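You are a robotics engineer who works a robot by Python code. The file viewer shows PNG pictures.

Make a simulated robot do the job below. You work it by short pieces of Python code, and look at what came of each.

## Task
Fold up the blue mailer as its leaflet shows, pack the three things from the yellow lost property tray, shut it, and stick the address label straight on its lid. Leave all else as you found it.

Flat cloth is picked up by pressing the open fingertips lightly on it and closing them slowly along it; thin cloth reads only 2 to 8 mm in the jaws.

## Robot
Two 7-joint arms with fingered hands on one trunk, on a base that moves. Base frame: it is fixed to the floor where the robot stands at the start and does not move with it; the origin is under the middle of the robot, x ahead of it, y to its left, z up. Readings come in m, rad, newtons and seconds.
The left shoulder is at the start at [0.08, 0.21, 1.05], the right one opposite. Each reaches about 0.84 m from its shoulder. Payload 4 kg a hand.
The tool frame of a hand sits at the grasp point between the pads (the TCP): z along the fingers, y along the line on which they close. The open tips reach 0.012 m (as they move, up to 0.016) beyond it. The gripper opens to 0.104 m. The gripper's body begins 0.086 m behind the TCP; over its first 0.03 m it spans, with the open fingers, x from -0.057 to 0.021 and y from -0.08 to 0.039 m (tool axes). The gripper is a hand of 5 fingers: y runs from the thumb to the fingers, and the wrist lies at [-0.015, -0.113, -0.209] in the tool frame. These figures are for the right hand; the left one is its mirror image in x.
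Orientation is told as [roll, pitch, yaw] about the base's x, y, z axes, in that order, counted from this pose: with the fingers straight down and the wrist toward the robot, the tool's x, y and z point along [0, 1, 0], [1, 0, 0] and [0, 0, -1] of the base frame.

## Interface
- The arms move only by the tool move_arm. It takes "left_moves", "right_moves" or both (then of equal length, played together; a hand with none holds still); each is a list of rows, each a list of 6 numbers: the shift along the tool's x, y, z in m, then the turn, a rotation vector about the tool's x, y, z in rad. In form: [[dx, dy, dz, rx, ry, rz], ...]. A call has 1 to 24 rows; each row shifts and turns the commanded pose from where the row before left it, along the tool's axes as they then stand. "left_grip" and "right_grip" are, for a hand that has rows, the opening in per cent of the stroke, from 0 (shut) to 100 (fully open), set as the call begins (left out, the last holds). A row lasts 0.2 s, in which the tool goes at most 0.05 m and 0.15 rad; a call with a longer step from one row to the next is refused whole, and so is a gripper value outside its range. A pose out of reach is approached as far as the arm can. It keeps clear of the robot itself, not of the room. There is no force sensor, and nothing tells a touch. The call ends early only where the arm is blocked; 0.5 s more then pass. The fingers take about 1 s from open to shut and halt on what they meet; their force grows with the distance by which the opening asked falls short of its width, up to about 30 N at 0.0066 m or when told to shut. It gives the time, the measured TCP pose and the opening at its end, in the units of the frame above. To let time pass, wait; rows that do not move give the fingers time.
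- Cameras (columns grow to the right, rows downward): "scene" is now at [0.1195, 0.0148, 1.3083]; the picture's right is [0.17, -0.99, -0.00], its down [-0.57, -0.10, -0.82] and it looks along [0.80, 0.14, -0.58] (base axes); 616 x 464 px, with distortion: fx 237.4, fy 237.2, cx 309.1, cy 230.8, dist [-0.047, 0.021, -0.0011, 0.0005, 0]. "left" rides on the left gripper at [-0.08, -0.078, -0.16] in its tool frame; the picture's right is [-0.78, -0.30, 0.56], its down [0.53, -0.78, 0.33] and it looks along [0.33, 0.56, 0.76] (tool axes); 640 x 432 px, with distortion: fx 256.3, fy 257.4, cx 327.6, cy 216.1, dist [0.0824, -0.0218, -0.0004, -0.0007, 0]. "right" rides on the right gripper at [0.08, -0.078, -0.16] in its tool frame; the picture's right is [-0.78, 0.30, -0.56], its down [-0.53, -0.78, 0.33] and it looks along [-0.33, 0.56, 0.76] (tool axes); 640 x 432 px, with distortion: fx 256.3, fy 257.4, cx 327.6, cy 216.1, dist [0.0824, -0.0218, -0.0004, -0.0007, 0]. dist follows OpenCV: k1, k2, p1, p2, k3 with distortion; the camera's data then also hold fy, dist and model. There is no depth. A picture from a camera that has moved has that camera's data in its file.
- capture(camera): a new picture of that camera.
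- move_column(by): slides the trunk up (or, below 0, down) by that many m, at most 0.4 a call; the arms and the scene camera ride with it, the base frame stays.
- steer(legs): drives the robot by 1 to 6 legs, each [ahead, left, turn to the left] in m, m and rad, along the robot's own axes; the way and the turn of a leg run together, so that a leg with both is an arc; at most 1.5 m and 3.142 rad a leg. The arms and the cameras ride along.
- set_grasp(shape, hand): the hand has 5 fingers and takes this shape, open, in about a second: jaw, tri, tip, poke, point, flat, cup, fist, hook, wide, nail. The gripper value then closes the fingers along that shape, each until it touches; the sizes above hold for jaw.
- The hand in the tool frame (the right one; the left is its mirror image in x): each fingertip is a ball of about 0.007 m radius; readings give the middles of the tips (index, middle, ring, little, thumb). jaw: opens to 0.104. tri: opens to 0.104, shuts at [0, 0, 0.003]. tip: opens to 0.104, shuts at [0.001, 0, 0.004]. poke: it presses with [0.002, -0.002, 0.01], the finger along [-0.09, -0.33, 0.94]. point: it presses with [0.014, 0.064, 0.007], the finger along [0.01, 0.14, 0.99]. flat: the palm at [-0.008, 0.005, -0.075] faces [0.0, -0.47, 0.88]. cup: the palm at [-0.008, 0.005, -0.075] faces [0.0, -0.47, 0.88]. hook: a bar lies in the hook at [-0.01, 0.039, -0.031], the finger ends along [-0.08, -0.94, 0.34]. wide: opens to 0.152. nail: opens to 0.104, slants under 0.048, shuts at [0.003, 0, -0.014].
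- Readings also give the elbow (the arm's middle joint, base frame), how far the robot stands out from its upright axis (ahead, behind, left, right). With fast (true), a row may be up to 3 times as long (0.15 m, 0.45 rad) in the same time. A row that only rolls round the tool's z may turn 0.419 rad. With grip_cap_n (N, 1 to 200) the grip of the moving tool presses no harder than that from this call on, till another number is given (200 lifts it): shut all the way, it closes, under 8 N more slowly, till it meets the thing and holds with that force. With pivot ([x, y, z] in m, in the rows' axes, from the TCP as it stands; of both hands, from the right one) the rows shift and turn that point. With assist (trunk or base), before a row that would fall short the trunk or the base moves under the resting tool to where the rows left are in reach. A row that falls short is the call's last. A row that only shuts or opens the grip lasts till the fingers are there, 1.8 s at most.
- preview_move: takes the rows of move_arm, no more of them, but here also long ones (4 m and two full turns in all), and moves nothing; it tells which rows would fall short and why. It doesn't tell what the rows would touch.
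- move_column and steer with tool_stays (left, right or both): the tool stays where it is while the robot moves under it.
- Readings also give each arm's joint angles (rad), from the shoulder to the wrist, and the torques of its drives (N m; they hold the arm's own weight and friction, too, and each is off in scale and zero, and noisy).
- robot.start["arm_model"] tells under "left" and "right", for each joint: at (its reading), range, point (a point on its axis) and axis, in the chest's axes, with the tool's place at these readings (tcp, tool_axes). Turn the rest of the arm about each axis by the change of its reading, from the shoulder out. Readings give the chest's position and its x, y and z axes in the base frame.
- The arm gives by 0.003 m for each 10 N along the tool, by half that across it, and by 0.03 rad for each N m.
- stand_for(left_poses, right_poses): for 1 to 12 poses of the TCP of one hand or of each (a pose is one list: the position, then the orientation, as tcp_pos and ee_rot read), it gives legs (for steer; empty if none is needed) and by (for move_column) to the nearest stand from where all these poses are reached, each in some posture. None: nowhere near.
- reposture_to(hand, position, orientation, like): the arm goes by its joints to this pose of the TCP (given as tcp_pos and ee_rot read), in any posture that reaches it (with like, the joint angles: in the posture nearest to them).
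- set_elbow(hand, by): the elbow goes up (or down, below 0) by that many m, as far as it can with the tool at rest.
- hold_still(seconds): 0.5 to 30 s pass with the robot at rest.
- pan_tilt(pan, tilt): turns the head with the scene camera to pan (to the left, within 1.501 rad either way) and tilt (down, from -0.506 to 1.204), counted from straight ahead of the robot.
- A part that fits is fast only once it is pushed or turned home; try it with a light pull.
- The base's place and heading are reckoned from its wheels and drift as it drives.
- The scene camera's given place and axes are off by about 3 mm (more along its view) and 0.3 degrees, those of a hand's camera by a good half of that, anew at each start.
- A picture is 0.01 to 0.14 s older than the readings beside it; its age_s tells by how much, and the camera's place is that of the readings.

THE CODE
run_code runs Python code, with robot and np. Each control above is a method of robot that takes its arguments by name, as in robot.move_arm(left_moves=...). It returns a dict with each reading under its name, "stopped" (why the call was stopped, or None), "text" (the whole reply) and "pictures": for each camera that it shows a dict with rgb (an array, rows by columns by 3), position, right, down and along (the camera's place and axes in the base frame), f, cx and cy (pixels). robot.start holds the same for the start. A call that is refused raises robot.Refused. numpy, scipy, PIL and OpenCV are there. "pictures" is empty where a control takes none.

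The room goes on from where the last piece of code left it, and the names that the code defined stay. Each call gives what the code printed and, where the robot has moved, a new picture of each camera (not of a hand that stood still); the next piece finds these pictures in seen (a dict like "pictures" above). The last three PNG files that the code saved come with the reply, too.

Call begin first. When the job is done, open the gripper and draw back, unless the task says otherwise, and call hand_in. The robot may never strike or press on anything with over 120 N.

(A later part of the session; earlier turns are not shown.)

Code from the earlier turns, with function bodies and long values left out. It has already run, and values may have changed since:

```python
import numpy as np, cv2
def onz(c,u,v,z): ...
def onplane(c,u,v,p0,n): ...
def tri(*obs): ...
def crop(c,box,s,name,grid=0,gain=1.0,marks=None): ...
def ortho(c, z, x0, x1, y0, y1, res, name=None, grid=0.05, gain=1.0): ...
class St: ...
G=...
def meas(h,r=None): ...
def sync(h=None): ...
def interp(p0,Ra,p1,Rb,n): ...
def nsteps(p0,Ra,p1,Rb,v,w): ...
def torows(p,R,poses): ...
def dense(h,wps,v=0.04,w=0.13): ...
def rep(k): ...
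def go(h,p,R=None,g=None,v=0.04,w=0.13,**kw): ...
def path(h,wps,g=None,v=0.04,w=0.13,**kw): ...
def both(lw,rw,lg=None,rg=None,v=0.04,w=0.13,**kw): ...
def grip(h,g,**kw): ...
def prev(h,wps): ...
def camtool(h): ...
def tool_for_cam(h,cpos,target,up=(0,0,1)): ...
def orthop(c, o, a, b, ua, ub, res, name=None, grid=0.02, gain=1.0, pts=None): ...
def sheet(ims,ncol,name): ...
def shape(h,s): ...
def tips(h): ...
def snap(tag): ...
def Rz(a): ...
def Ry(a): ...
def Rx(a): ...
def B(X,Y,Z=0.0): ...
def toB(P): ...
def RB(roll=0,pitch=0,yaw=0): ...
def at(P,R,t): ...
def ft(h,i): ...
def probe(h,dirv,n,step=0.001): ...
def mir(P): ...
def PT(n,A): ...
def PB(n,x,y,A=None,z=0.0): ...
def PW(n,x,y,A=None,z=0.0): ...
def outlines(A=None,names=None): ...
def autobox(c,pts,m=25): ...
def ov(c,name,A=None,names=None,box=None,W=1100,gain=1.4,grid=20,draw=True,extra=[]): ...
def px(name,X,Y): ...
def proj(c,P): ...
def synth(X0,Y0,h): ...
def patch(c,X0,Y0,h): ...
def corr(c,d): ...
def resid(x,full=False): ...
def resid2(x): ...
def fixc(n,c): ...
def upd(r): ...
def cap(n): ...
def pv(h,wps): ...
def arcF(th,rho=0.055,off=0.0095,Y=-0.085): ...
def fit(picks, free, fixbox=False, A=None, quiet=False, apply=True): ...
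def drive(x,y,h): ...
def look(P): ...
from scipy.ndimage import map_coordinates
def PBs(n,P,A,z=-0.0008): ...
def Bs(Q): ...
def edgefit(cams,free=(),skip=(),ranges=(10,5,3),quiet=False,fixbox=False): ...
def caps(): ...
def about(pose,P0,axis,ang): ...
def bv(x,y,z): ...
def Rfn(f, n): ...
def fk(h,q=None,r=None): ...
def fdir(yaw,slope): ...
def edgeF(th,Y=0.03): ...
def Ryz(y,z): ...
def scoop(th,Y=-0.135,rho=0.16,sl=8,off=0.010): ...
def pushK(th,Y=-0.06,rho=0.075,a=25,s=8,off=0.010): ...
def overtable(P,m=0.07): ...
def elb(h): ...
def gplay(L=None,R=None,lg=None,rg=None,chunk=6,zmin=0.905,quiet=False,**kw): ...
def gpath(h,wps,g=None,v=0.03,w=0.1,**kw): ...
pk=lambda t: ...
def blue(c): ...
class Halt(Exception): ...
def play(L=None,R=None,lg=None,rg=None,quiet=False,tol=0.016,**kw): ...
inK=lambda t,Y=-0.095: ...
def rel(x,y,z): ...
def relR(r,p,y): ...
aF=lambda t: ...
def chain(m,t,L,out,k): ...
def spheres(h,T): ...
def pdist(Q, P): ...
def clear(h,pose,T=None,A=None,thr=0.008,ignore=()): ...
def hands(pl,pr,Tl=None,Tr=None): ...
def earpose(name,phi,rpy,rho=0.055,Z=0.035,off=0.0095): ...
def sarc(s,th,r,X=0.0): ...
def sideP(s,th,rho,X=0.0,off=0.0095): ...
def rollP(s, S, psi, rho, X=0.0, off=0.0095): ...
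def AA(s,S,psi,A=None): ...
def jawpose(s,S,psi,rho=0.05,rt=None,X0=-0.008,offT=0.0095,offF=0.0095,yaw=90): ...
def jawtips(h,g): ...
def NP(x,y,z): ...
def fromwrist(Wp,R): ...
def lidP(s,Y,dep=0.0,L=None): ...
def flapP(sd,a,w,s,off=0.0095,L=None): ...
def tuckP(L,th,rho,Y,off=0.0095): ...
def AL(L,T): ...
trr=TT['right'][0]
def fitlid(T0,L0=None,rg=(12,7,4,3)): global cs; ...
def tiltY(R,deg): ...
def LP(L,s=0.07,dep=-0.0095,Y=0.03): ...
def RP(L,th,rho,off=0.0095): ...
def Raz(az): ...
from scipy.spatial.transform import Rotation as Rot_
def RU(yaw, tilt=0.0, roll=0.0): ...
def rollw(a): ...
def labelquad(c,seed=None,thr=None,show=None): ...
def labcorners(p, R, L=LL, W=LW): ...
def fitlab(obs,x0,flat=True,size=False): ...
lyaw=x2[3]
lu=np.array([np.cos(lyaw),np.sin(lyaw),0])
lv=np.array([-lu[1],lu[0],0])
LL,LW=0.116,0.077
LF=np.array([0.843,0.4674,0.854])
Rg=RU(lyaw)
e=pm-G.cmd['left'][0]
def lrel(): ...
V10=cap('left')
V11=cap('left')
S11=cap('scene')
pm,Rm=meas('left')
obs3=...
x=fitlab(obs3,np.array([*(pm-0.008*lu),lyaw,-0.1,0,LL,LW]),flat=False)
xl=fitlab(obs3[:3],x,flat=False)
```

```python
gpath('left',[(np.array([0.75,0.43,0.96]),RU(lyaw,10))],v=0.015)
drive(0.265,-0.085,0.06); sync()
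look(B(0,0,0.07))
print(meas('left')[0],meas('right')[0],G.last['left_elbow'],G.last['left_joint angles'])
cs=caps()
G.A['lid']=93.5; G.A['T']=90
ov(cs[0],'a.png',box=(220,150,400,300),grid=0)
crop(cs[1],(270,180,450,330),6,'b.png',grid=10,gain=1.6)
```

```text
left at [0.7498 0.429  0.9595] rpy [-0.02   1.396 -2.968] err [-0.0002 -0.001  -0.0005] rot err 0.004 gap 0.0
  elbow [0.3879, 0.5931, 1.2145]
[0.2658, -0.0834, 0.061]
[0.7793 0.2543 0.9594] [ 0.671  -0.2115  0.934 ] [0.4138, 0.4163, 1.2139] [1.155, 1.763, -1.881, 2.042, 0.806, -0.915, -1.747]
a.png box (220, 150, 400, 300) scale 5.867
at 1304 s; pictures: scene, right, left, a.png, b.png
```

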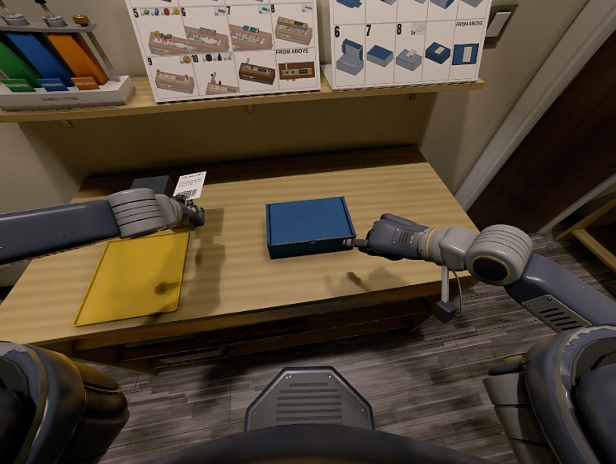

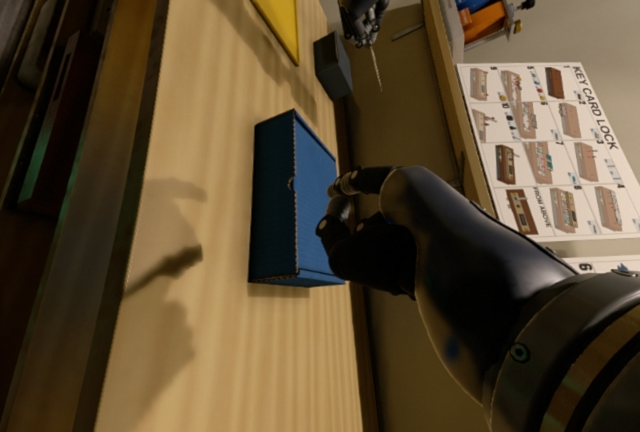

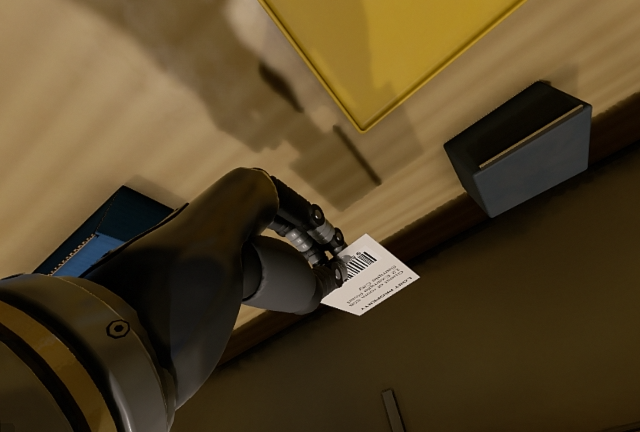

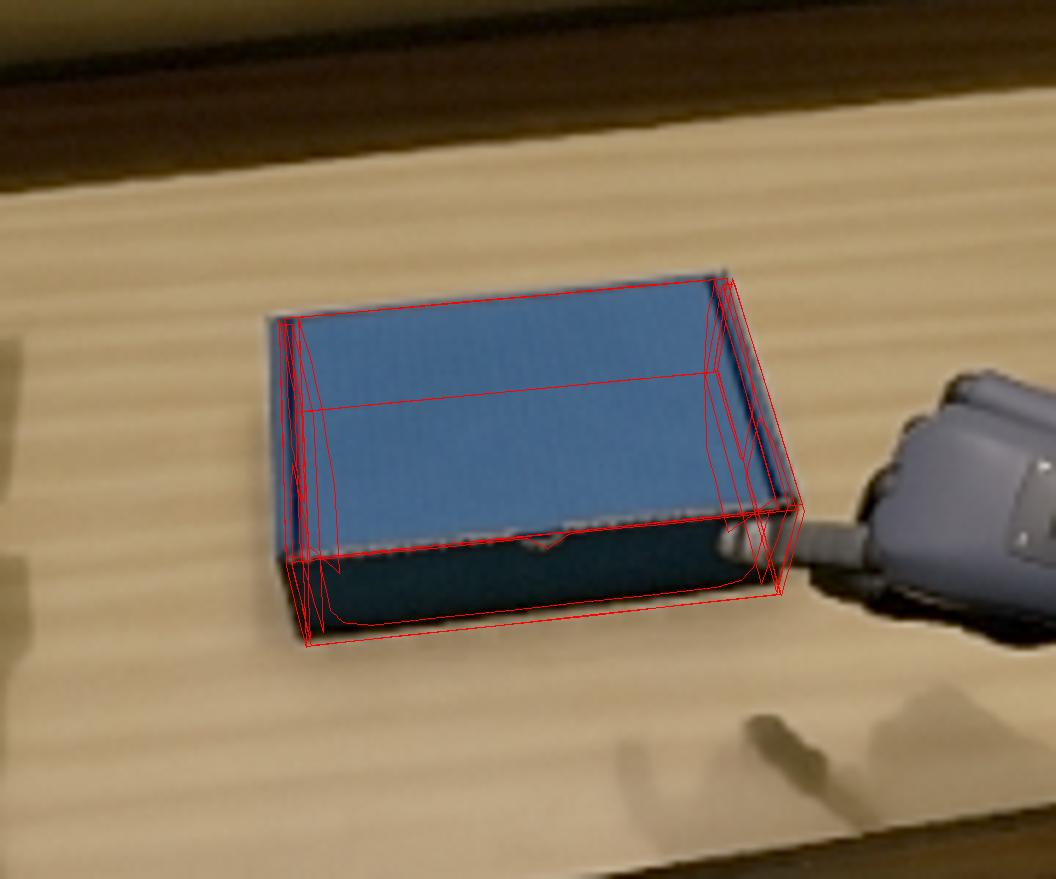

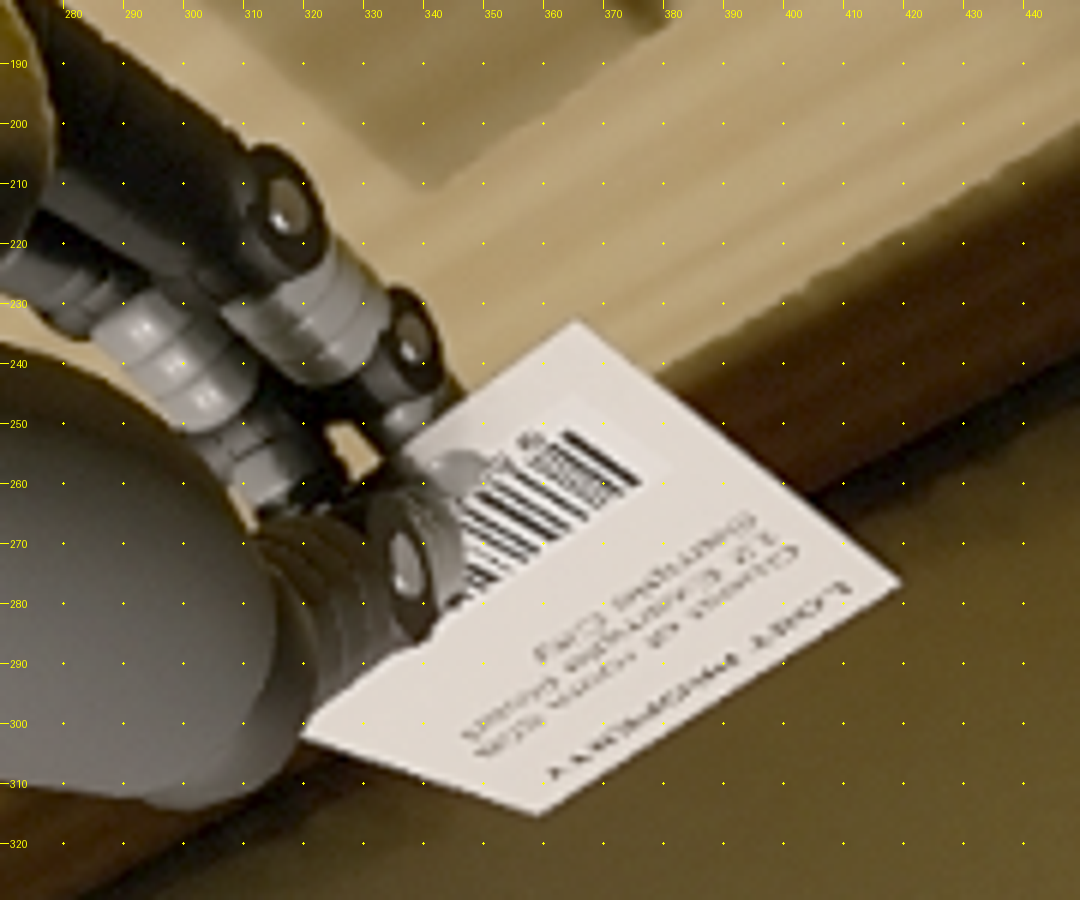

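```python
edgefit(cs,free=(),skip=('eFL','eFR','eKR','eKL','base','T','dL','dR'),ranges=(8,5,3,3))
def inhand(c,FL,BL,BR,x0=None):
    pm,Rm=meas('left')
    e=Rot_.from_matrix(Rm@G.lR).as_euler('ZYX'); x0=np.array([*(pm+Rm@G.lp),*e,LL,LW])
    x=fitlab([(c,'FL',*FL),(c,'BL',*BL),(c,'BR',*BR)],x0,flat=False)
    Rl=Rot_.from_euler('ZYX',x[3:6]).as_matrix()
    G.lp=Rm.T@(x[:3]-pm); G.lR=Rm.T@Rl
    print('in tool',np.round(G.lp,4),np.round(G.lR,3).tolist())
G.lp=np.array([-0.0004,0.0007,-0.0112]); G.lR=Rm.T@Rot_.from_euler('ZYX',xl[3:6]).as_matrix()
inhand(cs[1],(365.4,232.3),(419.9,276.6),(359,315.8))
def labpose(Xf,Yf,Zf,tilt,dyaw=0.0,roll=0.0):
    Rl=Rot_.from_euler('ZYX',[G.box[2]+dyaw,np.radians(tilt),roll]).as_matrix()
    pf=B(Xf,Yf,Zf)-Rl@np.array([LL,0,0])
    R=Rl@G.lR.T
    return (pf-R@G.lp,R)
P1=labpose(0.06,-0.02,0.115,22)
print(P1, toB(P1[0]))
print(pv('left',[(np.array([0.78,0.10,0.97]),RU(G.box[2],20)),P1]))
print(clear('left',labpose(0.06,-0.02,0.073,22),thr=0.02))
```

```text
box [ 0.8121 -0.0592  0.1738] {} n 335 med res 0.75
fit [ 0.7684  0.2531  0.9613  0.1798  0.0737 -0.1062  0.116   0.077 ] res [-0.  0.  0.  0. -0. -0.]
in tool [-0.001   0.0001 -0.0111] [[0.019, -0.994, -0.108], [-0.103, 0.106, -0.989], [0.995, 0.03, -0.1]]
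(array([ 0.7785, -0.0861,  0.9363]), array([[ 0.149 , -0.4772,  0.8661],
       [-0.983 ,  0.0236,  0.1821],
       [-0.1074, -0.8785, -0.4655]])) [-0.0377 -0.0206  0.1533]
every row is in reach
['F/middle1 15', 'lid/middle1 20']
at 1304 s; pictures: scene
```

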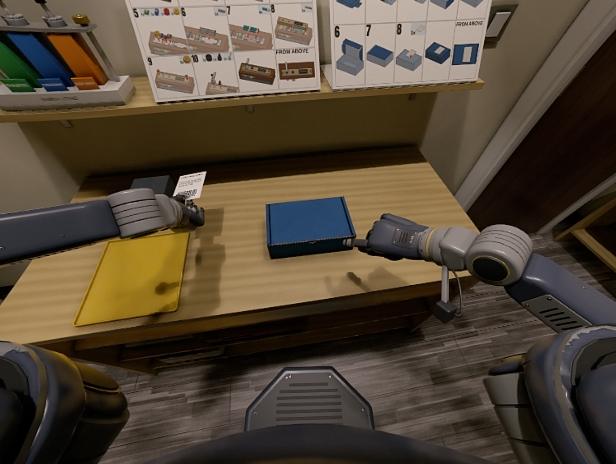

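```python
for yaw in (70,80,90):
    Rr=RB(0,-5,yaw)
    PR=at(B(0.054,-0.02,0.08),Rr,trr)
    print(yaw,toB(PR[0]),hands(labpose(0.06,-0.02,0.073,20),PR),clear('right',PR,thr=0.015), toB(PR[0]+PR[1]@np.array([-0.015,-0.113,-0.209])))
Rr=RB(0,-5,80)
PRr=at(B(0.054,-0.10,0.16),Rr,trr)
mid=(np.array([0.72,-0.27,0.97]),RB(-10,-5,72))
print(pv('right',[mid,PRr]))
```

```text
70 [ 0.0458 -0.0841  0.0749] flange/cam 61 ['lid/indextip -2'] [ 0.0151 -0.2122  0.2732]
80 [ 0.057  -0.0846  0.0749] middletip/thumbtip 71 ['lid/indextip -2'] [ 0.0491 -0.216   0.2732]
90 [ 0.0682 -0.0831  0.0749] thumbtip/index1 75 ['lid/indextip -2'] [ 0.0832 -0.2139  0.2732]
every row is in reach
at 1304 s; pictures: scene
```

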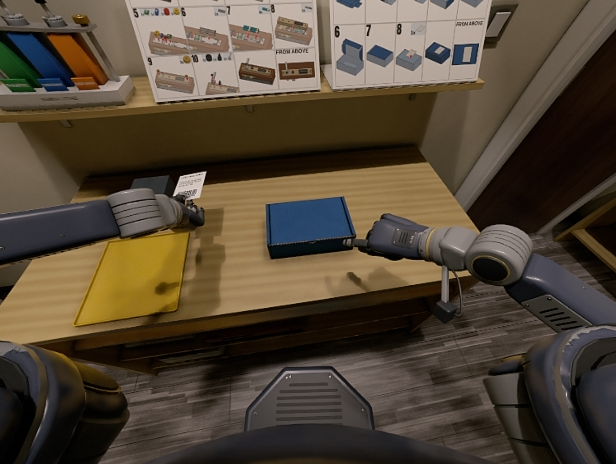

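```python
Rr=RB(0,-5,72)
PRr=at(B(0.054,-0.10,0.14),Rr,trr)
gpath('right',[mid,PRr])
P1=labpose(0.06,-0.02,0.105,20)
gpath('left',[(np.array([0.78,0.10,0.97]),RU(G.box[2],20)),P1],v=0.025,w=0.07)
cs=caps()
print(G.last['left_joint angles'])
crop(cs[1],(270,180,450,330),6,'b.png',grid=10,gain=1.6)
```

```text
right at [ 0.8884 -0.213   0.9159] rpy [-0.002 -0.08   1.434] err [ 0.0006 -0.0002 -0.002 ] rot err 0.008 gap 0.0001
  elbow [0.6032, -0.4529, 1.1017]
left at [ 0.7783 -0.0852  0.9228] rpy [-0.241  1.106  3.082] err [ 0.001   0.0011 -0.    ] rot err 0.003 gap 0.0
  elbow [0.6298, 0.151, 1.1722]
[-0.066, 1.648, -1.761, 1.475, 1.196, -1.525, -1.494]
at 1312 s; pictures: scene, right, left, b.png
```

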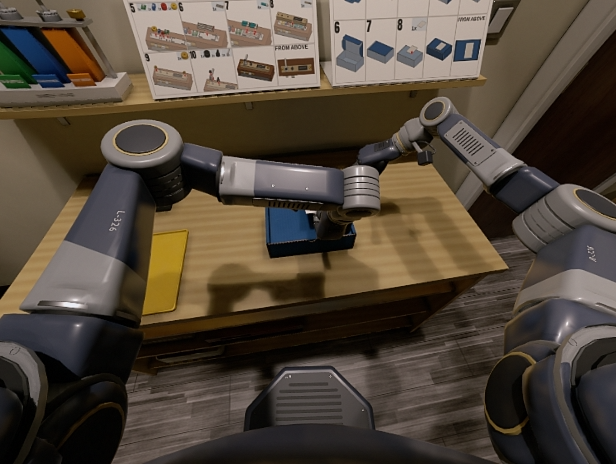

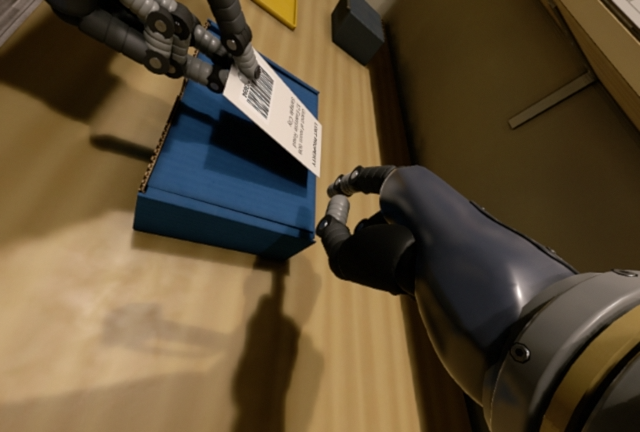

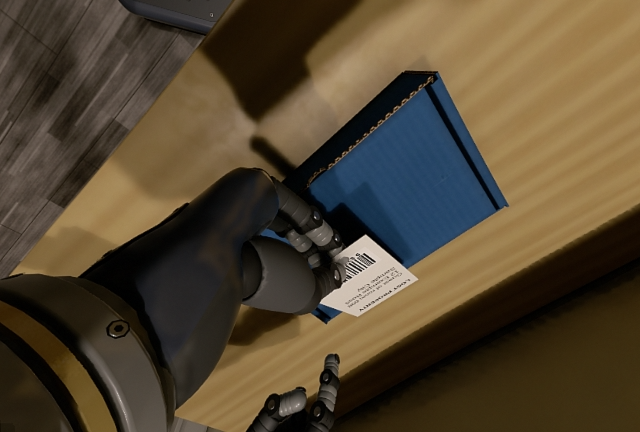

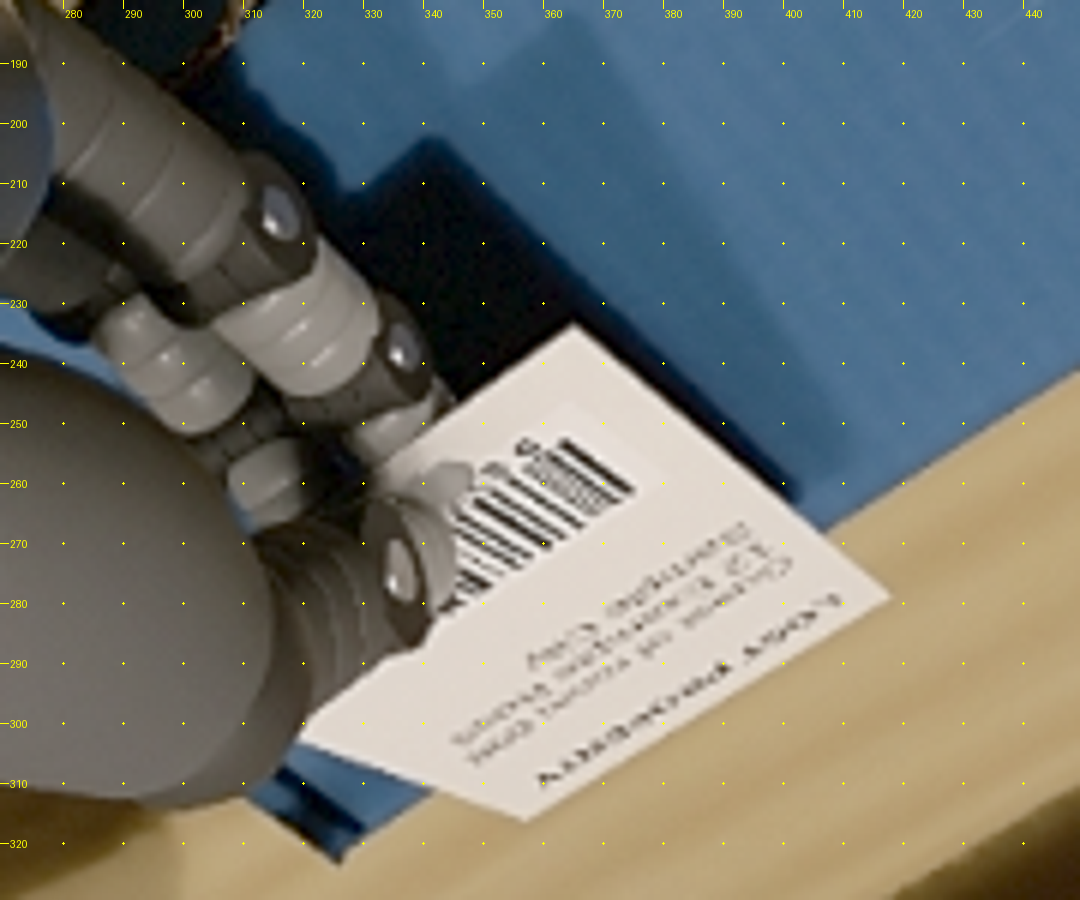

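```python
crop(cs[2],(200,20,350,200),6,'a.png',grid=10,gain=1.4)
b0=list(G.box)
for cams in ([cs[1]],[cs[2]],[cs[1],cs[2]]):
    G.box=list(b0)
    edgefit(cams,free=(),skip=('eFL','eFR','eKR','eKL','base','T','dL','dR'),ranges=(6,4,3,3))
ov(cs[1],'b.png',box=(270,50,530,340),grid=20)
ov(cs[2],'c.png',box=(120,10,340,270),grid=20)
```

```text
box [ 0.8123 -0.0557  0.1769] {} n 100 med res 0.42
box [ 0.8134 -0.0574  0.1621] {} n 118 med res 1.14
box [ 0.8116 -0.056   0.1725] {} n 210 med res 0.92
b.png box (270, 50, 530, 340) scale 3.034
c.png box (120, 10, 340, 270) scale 3.385
at 1312 s; pictures: a.png, b.png, c.png
```

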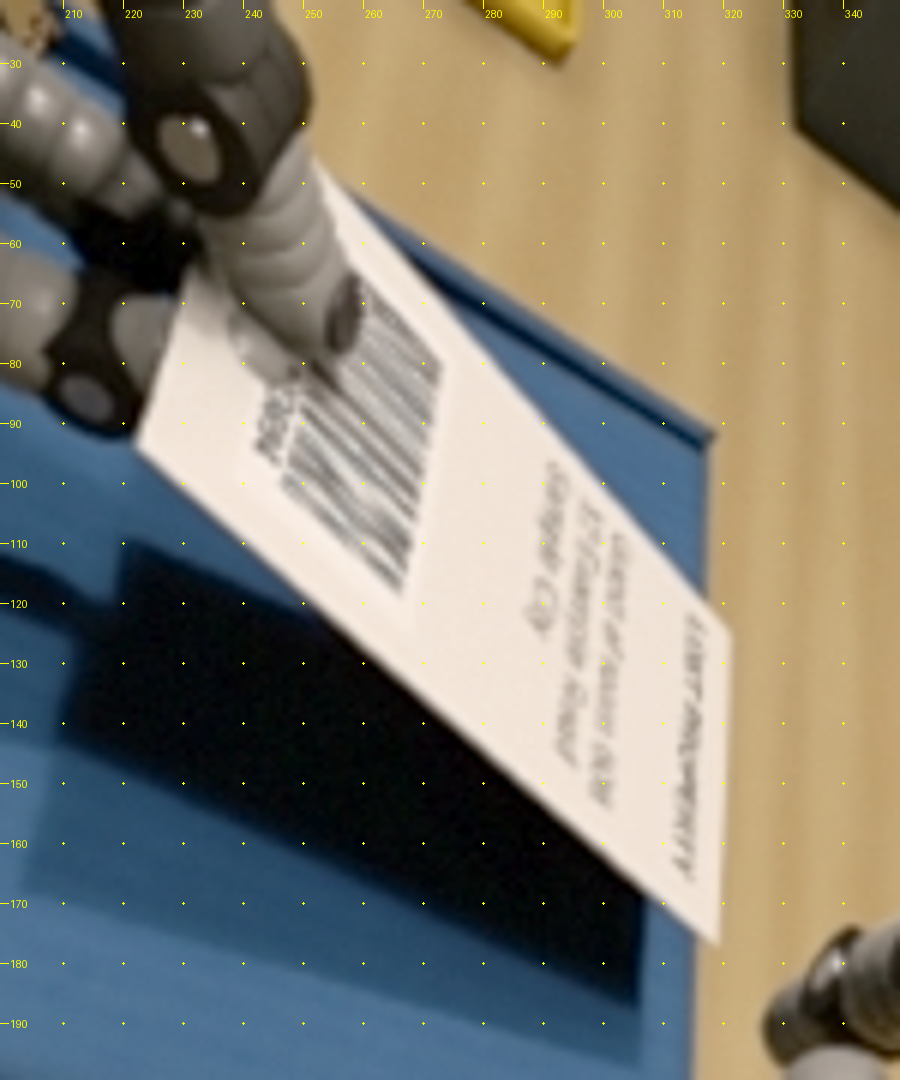

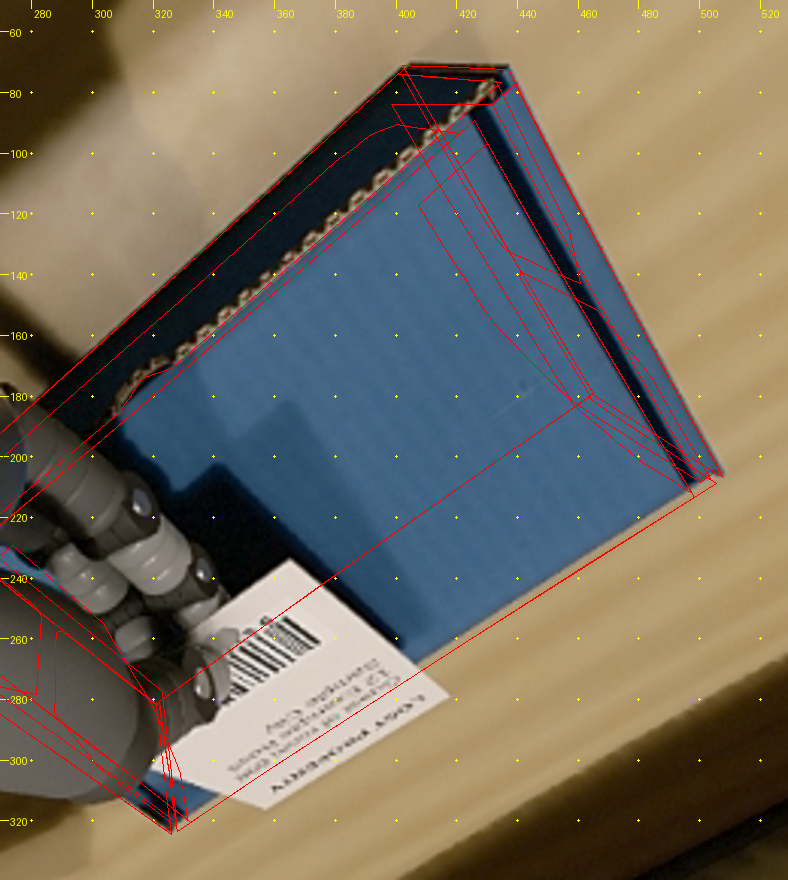

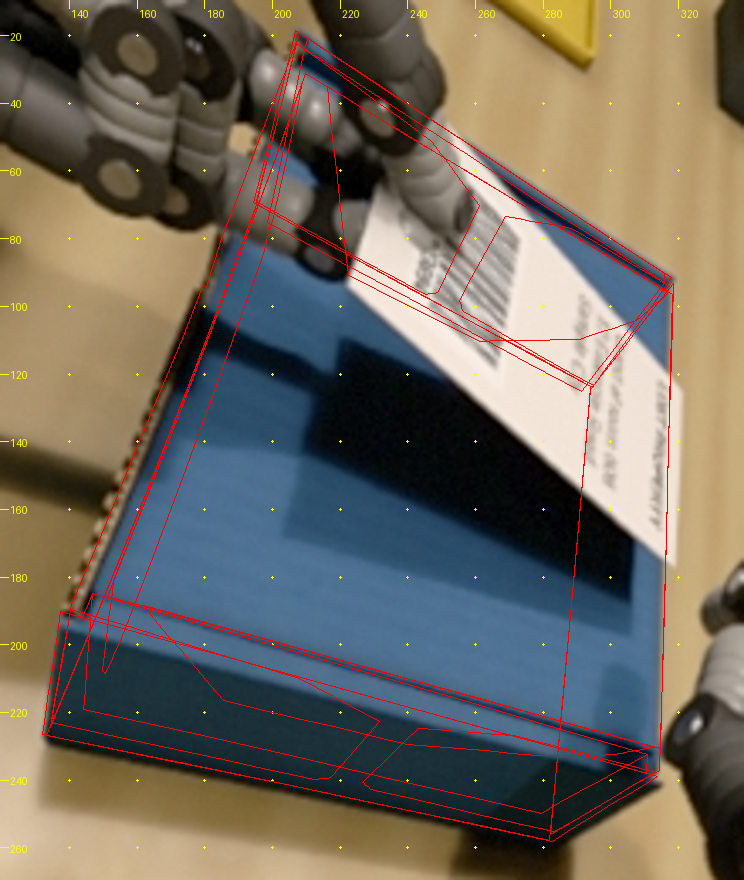

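```python
L_,R_=cs[1],cs[2]
obs=[(L_,'FL',365,233.2),(L_,'BL',418.2,278.8),(L_,'BR',356.9,316.5),(R_,'FR',221.7,93.8),(R_,'BR',319.2,177.5),(R_,'BL',321.5,124.5)]
pm,Rm=meas('left')
x0=np.array([*(pm+Rm@G.lp),*Rot_.from_matrix(Rm@G.lR).as_euler('ZYX'),LL,LW]); print(x0)
for o,sz in ((obs,False),(obs,True),(obs[:3],False),(obs[3:],False)):
    x=fitlab(o,x0,flat=False,size=sz)
    C=labcorners(x[:3],Rot_.from_euler('ZYX',x[3:6]).as_matrix(),x[6],x[7])
    print({k:np.round(toB(v),4).tolist() for k,v in C.items()}, 'dyaw',np.degrees(x[3]-G.box[2]),'tilt',np.degrees(x[4]),'roll',np.degrees(x[5]))
# hinge edge by subpixel colour edge
def edgepts(c,p0,p1,n=25,w=5,ch=lambda im:im[...,2]-im[...,0]):
    im=ch(c['rgb'].astype(float)); p0=np.array(p0,float); p1=np.array(p1,float)
    d=(p1-p0)/np.linalg.norm(p1-p0); nrm=np.array([-d[1],d[0]]); out=[]
    for t in np.linspace(0,1,n):
        q=p0+t*(p1-p0); s=np.arange(-w,w+0.01,0.1)
        pr=np.mean([map_coordinates(im,[q[1]+s*nrm[1]+k*d[1],q[0]+s*nrm[0]+k*d[0]],order=1) for k in (-1,0,1)],0)
        a,b=pr[:8].mean(),pr[-8:].mean(); f=np.clip((pr-a)/(b-a),0,1)
        out.append(q+nrm*(w-f.sum()*0.1+0.05))
    return np.array(out)
def lineB(c,pts,Z):
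    P=np.array([toB(onz(c,u,v,G.zt+Z)) for u,v in pts]); m=P.mean(0); d=np.linalg.svd(P-m)[2][0]
    ang=np.degrees(np.arctan2(d[1],d[0])); ang=(ang+45)%90-45
    return np.round(m,4),round(ang,2)
print('hinge L',lineB(L_,edgepts(L_,(410,266),(490,213)),0.0745))
print('left wall L',lineB(L_,edgepts(L_,(441,80),(504,199)),0.0745))
print('hinge R',lineB(R_,np.vstack([edgepts(R_,(317.5,99),(317.3,114),8,3),edgepts(R_,(315.5,182),(314,222),15,3)]),0.0745))
```

```text
[ 0.7683 -0.0863  0.9277  0.176   0.35   -0.0012  0.116   0.077 ]
fit [ 0.7691 -0.0902  0.9271  0.165   0.3417 -0.0013  0.116   0.077 ] res [ 0.3  0.6  1.1  0.1  1.   1.1 -0.8  0.1 -0.8  0.1 -1.5  1. ]
{'FL': [-0.0474, 0.012, 0.1441], 'FR': [-0.048, -0.065, 0.1442], 'BL': [0.0619, 0.0112, 0.1052], 'BR': [0.0613, -0.0658, 0.1053]} dyaw -0.42738930041707923 tilt 19.57657129396575 roll -0.07703790240872031
fit [ 0.7693 -0.09    0.9267  0.1626  0.3375 -0.0019  0.1152  0.0766] res [ 0.4  0.5  0.8  0.3  1.   1.1 -0.6  0.3 -0.9 -0.3 -1.6  0.9]
{'FL': [-0.0471, 0.012, 0.1436], 'FR': [-0.0478, -0.0646, 0.1437], 'BL': [0.0616, 0.0109, 0.1055], 'BR': [0.0609, -0.0656, 0.1056]} dyaw -0.5662018144939327 tilt 19.336140105187685 roll -0.10949202740660122
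fit [ 0.7697 -0.0905  0.9249  0.1582  0.3385  0.006   0.116   0.077 ] res [-0.  0.  0. -0. -0.  0.]
{'FL': [-0.0465, 0.0117, 0.1421], 'FR': [-0.0478, -0.0653, 0.1417], 'BL': [0.0629, 0.0102, 0.1036], 'BR': [0.0616, -0.0668, 0.1031]} dyaw -0.8185686214939092 tilt 19.396554514953056 roll 0.3409402445979063
fit [ 0.7698 -0.0911  0.9291  0.1703  0.3437  0.0205  0.116   0.077 ] res [ 0. -0.  0. -0. -0.  0.]
{'FL': [-0.0469, 0.0111, 0.1469], 'FR': [-0.0476, -0.0659, 0.1454], 'BL': [0.0623, 0.0108, 0.1078], 'BR': [0.0616, -0.0662, 0.1063]} dyaw -0.12848774630605278 tilt 19.691560836011366 roll 1.1771244876710858
hinge L (array([0.0729, 0.0576, 0.0745]), np.float64(0.07))
left wall L (array([-0.0089,  0.1208,  0.0745]), np.float64(0.14))
hinge R (array([ 0.0768, -0.0183,  0.0745]), np.float64(0.13))
at 1312 s; pictures: none, as the robot has not moved
```

```python
x=fitlab(obs,x0,flat=False)
Rl=Rot_.from_euler('ZYX',x[3:6]).as_matrix()
pc,Rc=G.cmd['left'][0],G.cmd['left'][1]
G.lp=Rc.T@(x[:3]-pc); G.lR=Rc.T@Rl   # relative to the commanded pose
P2=labpose(0.058,-0.02,0.080,19)
PRr=at(B(0.054,-0.075,0.115),Rr,trr)
both([P2],[PRr],v=0.008)
cs=caps(); L_,R_=cs[1],cs[2]
pm,Rm=G.cmd['left'][0],G.cmd['left'][1]
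C=labcorners(pm+Rm@G.lp,Rm@G.lR,LL,LW)
print({k:np.round(proj(L_,v),1) for k,v in C.items()});print({k:np.round(proj(R_,v),1) for k,v in C.items()})
crop(L_,(270,180,450,330),6,'b.png',grid=10,gain=1.6)
crop(R_,(200,50,360,230),6,'a.png',grid=10,gain=1.4)
```

```text
fit [ 0.7691 -0.0902  0.9271  0.165   0.3417 -0.0013  0.116   0.077 ] res [ 0.3  0.6  1.1  0.1  1.   1.1 -0.8  0.1 -0.8  0.1 -1.5  1. ]
left at [ 0.7719 -0.0804  0.8954] rpy [-0.25   1.115  3.077] err [-0.0004  0.0001 -0.0012] rot err 0.002 gap 0.0
right at [ 0.8838 -0.1857  0.8922] rpy [-0.002 -0.082  1.434] err [ 0.0009 -0.0006 -0.0007] rot err 0.007 gap 0.0001
{'FL': array([[364.8, 234.3]]), 'FR': array([[284.4, 293.6]]), 'BL': array([[419.4, 279.1]]), 'BR': array([[358.3, 318. ]])}
{'FL': array([[229.6,  48.4]]), 'FR': array([[210.4, 115.5]]), 'BL': array([[317.3, 138. ]]), 'BR': array([[315.7, 193.9]])}
at 1314 s; pictures: scene, right, left, b.png, a.png
```

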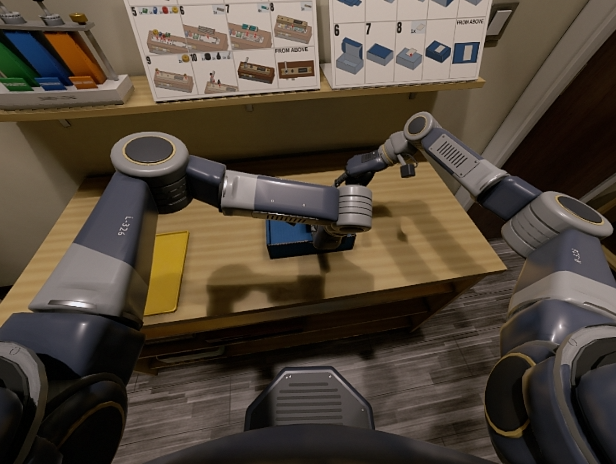

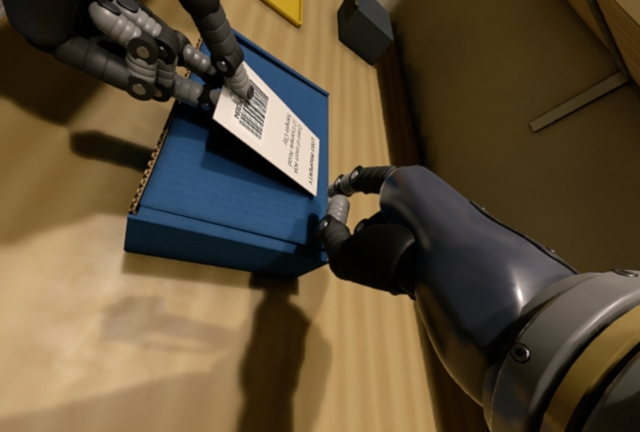

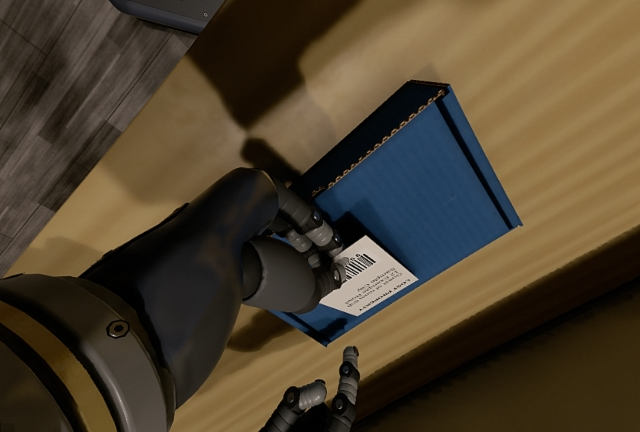

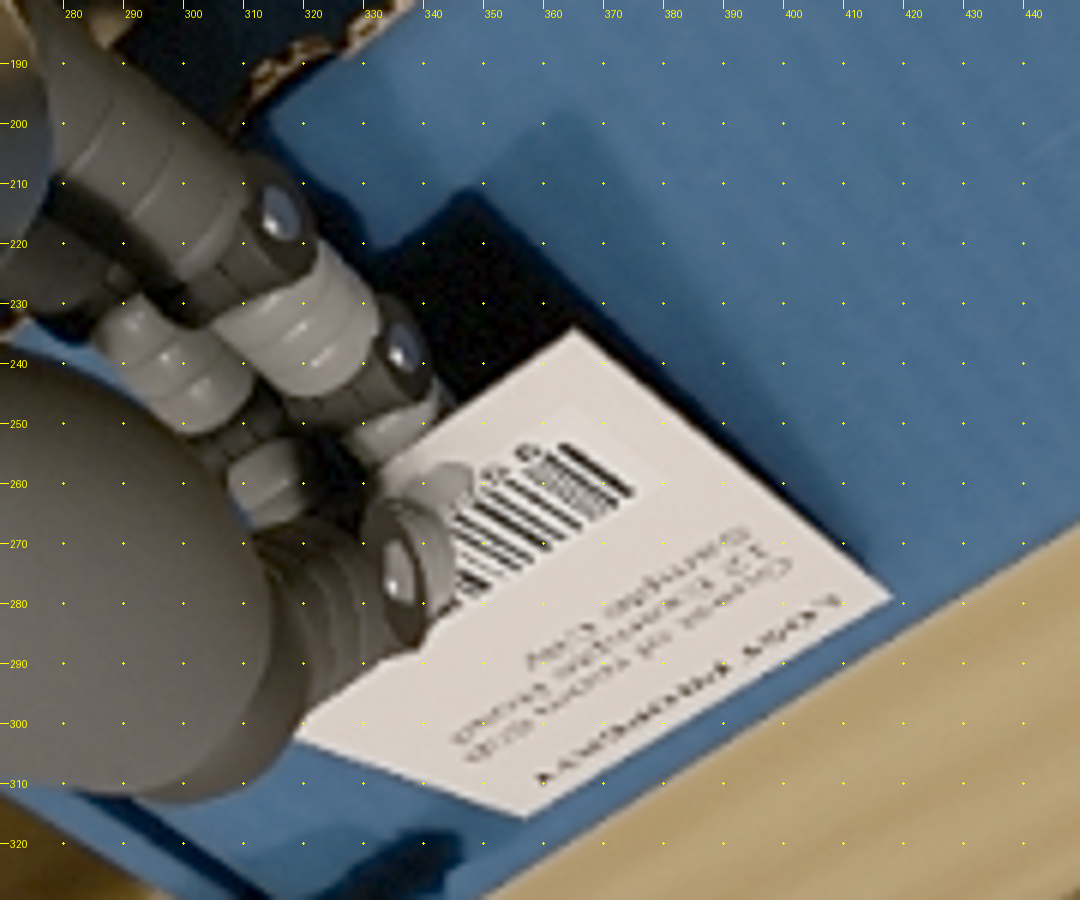

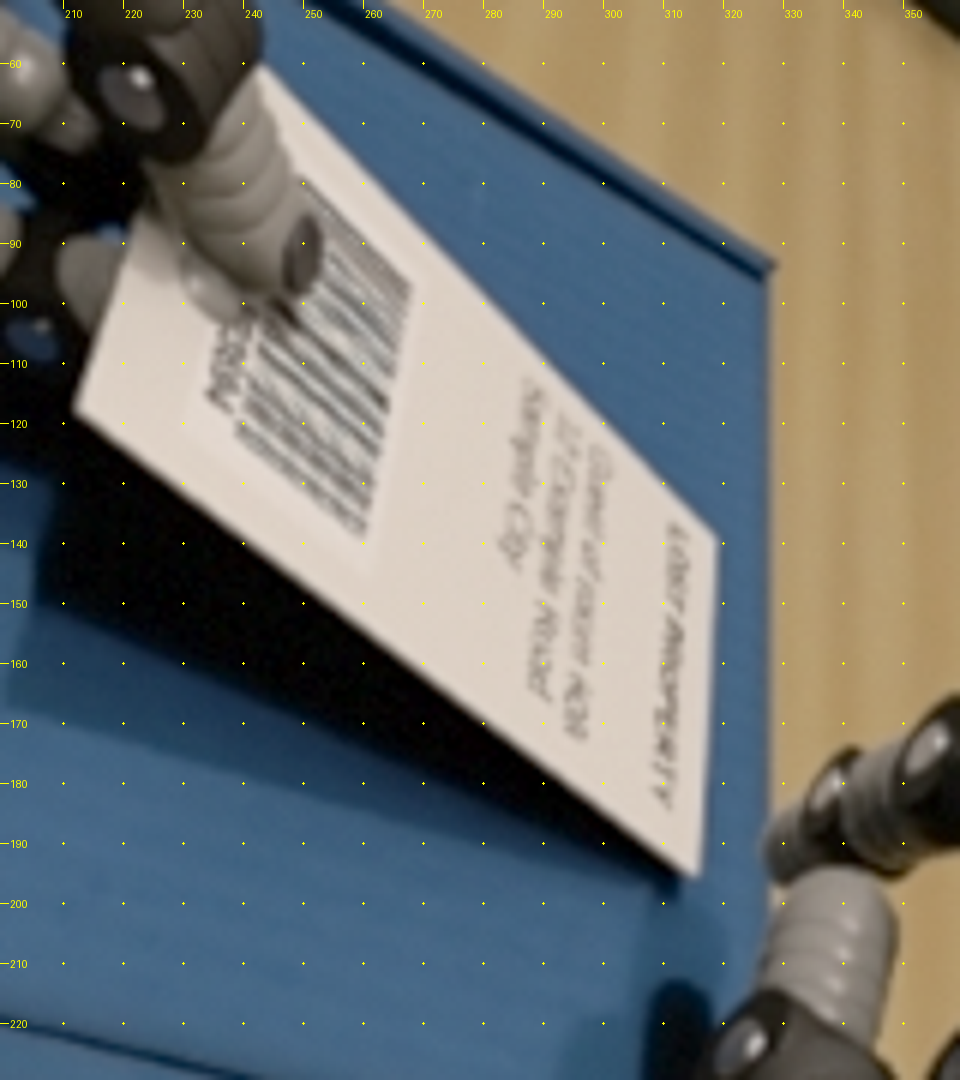

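```python
lum=lambda im:im.sum(2)
def report(c,segs):
    for nm,p0,p1,Z,ch,w in segs:
        print(nm,lineB(c,edgepts(c,p0,p1,w=w,ch=ch),Z))
red=lambda im:im[...,0]
br=lambda im:im[...,2]-im[...,0]
report(L_,[('lab far',(360,314.3),(414,281.5),0.079,red,2.0),('hinge',(345,332),(505,232),0.0745,br,2.5)])
report(R_,[('lab far',(319.2,142),(316.2,192),0.079,red,3),('hinge',(327.7,100),(327.7,180),0.0745,br,3)])
obs=[(L_,'FL',365.2,233.7),(L_,'BL',418.5,278.8),(L_,'BR',356.9,316.2),(R_,'FR',211.3,117.8),(R_,'BR',316,196),(R_,'BL',319.4,138.8)]
x=fitlab(obs,np.array([*(pm+Rm@G.lp),*Rot_.from_matrix(Rm@G.lR).as_euler('ZYX'),LL,LW]),flat=False)
C=labcorners(x[:3],Rot_.from_euler('ZYX',x[3:6]).as_matrix(),x[6],x[7])
print({k:np.round(toB(v),4).tolist() for k,v in C.items()}, 'dyaw',np.degrees(x[3]-G.box[2]),'tilt',np.degrees(x[4]),'roll',np.degrees(x[5]))
```

```text
lab far (array([ 0.0568, -0.0202,  0.079 ]), np.float64(-2.05))
hinge (array([0.0721, 0.0163, 0.0745]), np.float64(0.18))
lab far (array([ 0.0602, -0.0214,  0.079 ]), np.float64(-1.42))
hinge (array([0.0768, 0.033 , 0.0745]), np.float64(0.18))
fit [ 0.7652 -0.0842  0.8988  0.1654  0.3285  0.0092  0.116   0.077 ] res [ 0.5  0.4  0.6  0.5  1.   0.8 -0.5  0.3 -0.7 -0.4 -1.6  0.9]
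{'FL': [-0.0502, 0.0187, 0.1161], 'FR': [-0.051, -0.0583, 0.1154], 'BL': [0.0596, 0.0179, 0.0787], 'BR': [0.0588, -0.0591, 0.078]} dyaw -0.4078688794292313 tilt 18.824516703874803 roll 0.5265050557643649
at 1314 s; pictures: none, as the robot has not moved
```

```python
P3=labpose(0.057,-0.02,0.0745,19,dyaw=np.radians(0.9),roll=np.radians(-0.9))
PRr=at(B(0.052,-0.05,0.10),Rr,trr)
both([P3],[PRr],v=0.004)
cs=caps(); L_,R_=cs[1],cs[2]
crop(L_,(270,180,450,340),6,'b.png',grid=10,gain=1.6)
crop(R_,(200,70,360,250),6,'a.png',grid=10,gain=1.4)
```

```text
left at [ 0.7716 -0.0822  0.8905] rpy [-0.227  1.115  3.123] err [ 0.0001  0.0001 -0.0005] rot err 0.006 gap 0.0
right at [ 0.8774 -0.1615  0.8776] rpy [-0.002 -0.08   1.434] err [ 0.0008 -0.0007 -0.0003] rot err 0.008 gap 0.0001
at 1316 s; pictures: scene, right, left, b.png, a.png
```

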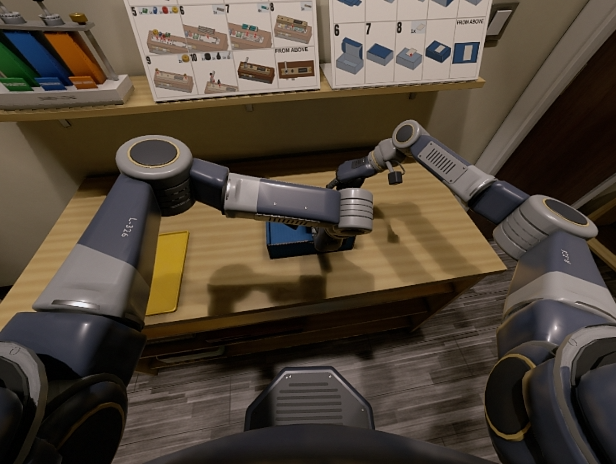

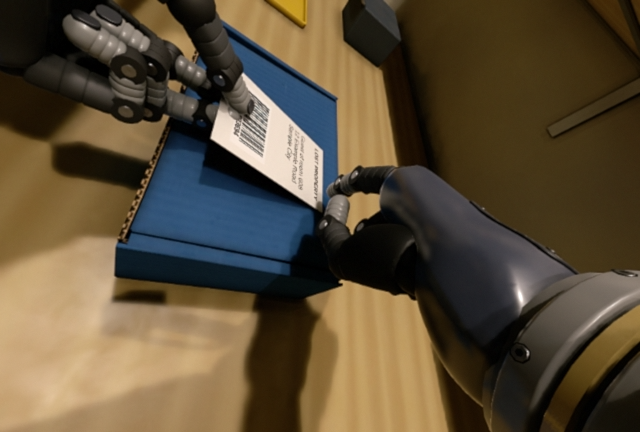

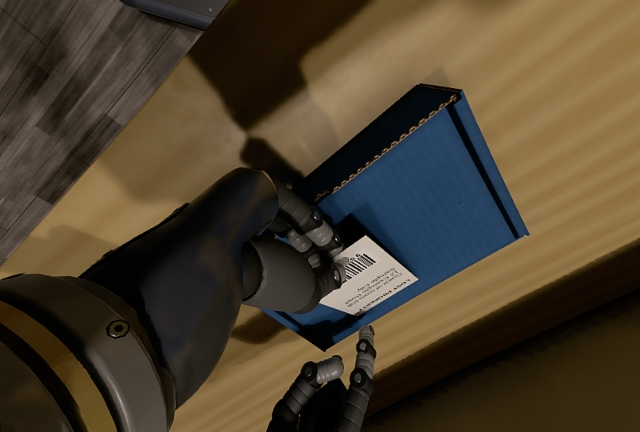

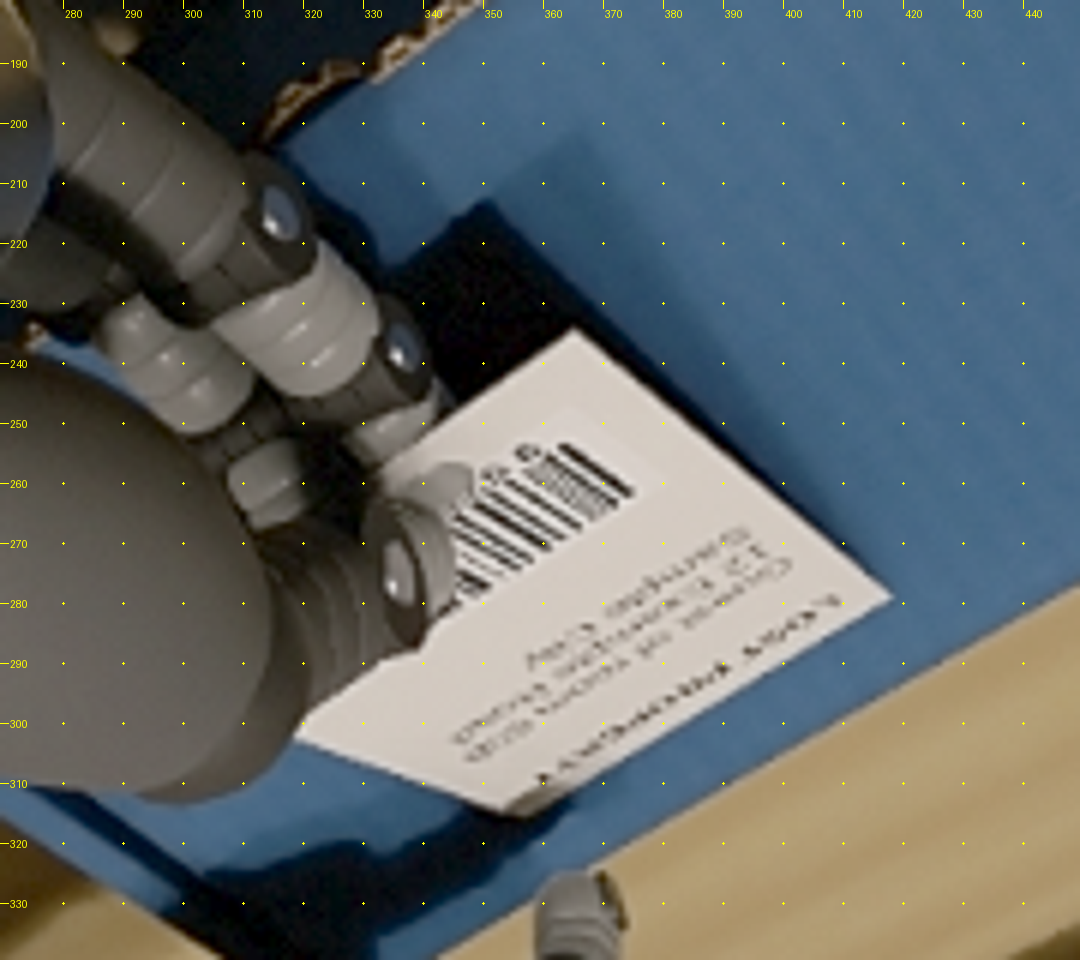

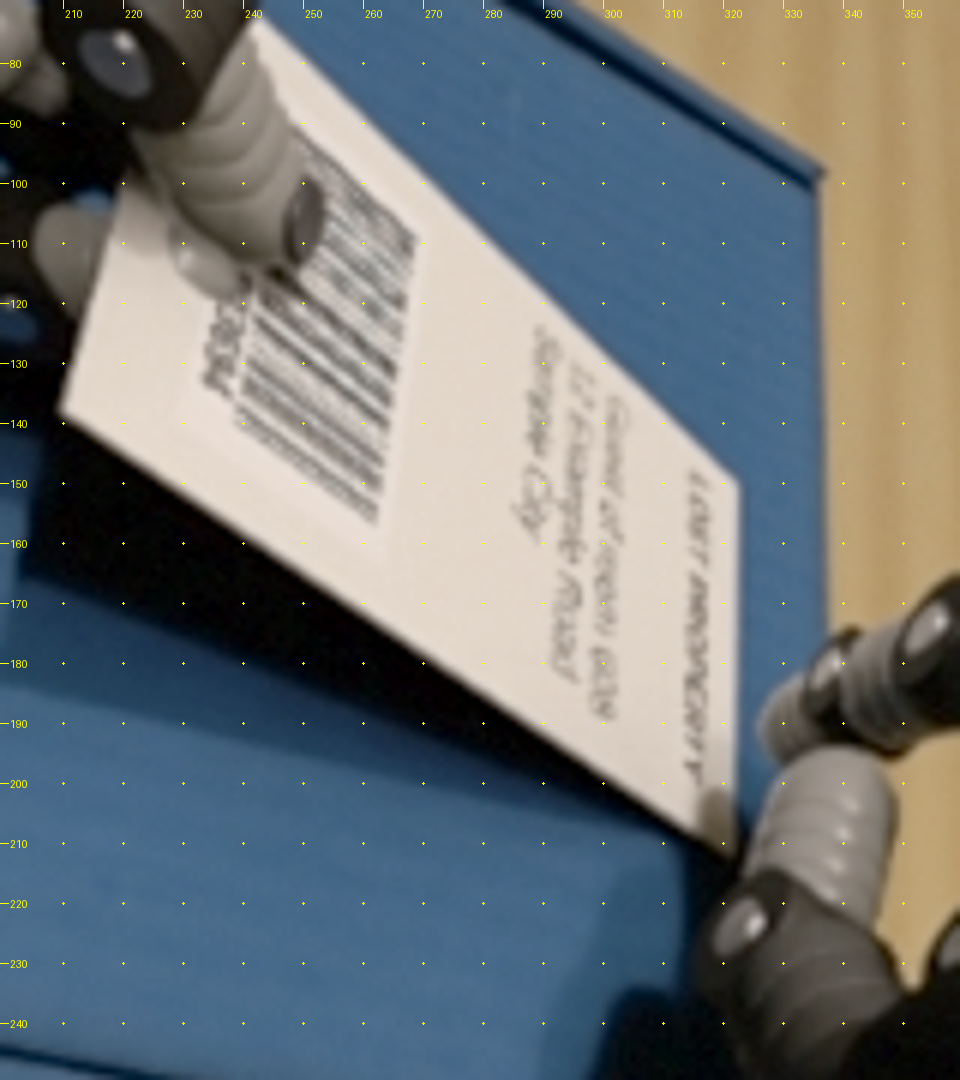

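```python
report(L_,[('lab far',(366,310.5),(414,281.5),0.074,red,2.5),('hinge',(375,321),(520,239),0.0745,br,3)])
report(R_,[('lab far',(322.6,153),(322.3,196),0.074,red,3),('hinge',(336,106),(337.5,172),0.0745,br,3)])
P4=labpose(0.057,-0.02,0.072,19,dyaw=np.radians(0.9),roll=np.radians(-0.9))
go('left',*P4,v=0.003)
cs=caps(); L_,R_=cs[1],cs[2]
report(L_,[('lab far',(366,310.5),(414,281.5),0.073,red,2.5),('hinge',(376,322.5),(520,241),0.0745,br,3)])
report(R_,[('lab far',(322,153),(321.7,196),0.073,red,3),('hinge',(336,106),(337.5,172),0.0745,br,3)])
crop(L_,(270,180,450,340),6,'b.png',grid=10,gain=1.6)
crop(R_,(200,70,360,250),6,'a.png',grid=10,gain=1.4)
```

```text
lab far (array([ 0.0507, -0.0151,  0.074 ]), np.float64(-0.03))
hinge (array([0.07  , 0.0373, 0.0745]), np.float64(-0.09))
lab far (array([ 0.0567, -0.0156,  0.074 ]), np.float64(0.16))
hinge (array([0.076 , 0.0453, 0.0745]), np.float64(0.29))
left at [ 0.7711 -0.0814  0.8879] rpy [-0.227  1.117  3.125] err [-0.0004  0.0009 -0.0006] rot err 0.007 gap 0.0
lab far (array([ 0.0545, -0.0142,  0.073 ]), np.float64(0.59))
hinge (array([0.072 , 0.0381, 0.0745]), np.float64(0.16))
lab far (array([ 0.0584, -0.014 ,  0.073 ]), np.float64(0.31))
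hinge (array([0.0761, 0.0457, 0.0745]), np.float64(0.3))
at 1318 s; pictures: scene, b.png, a.png
```

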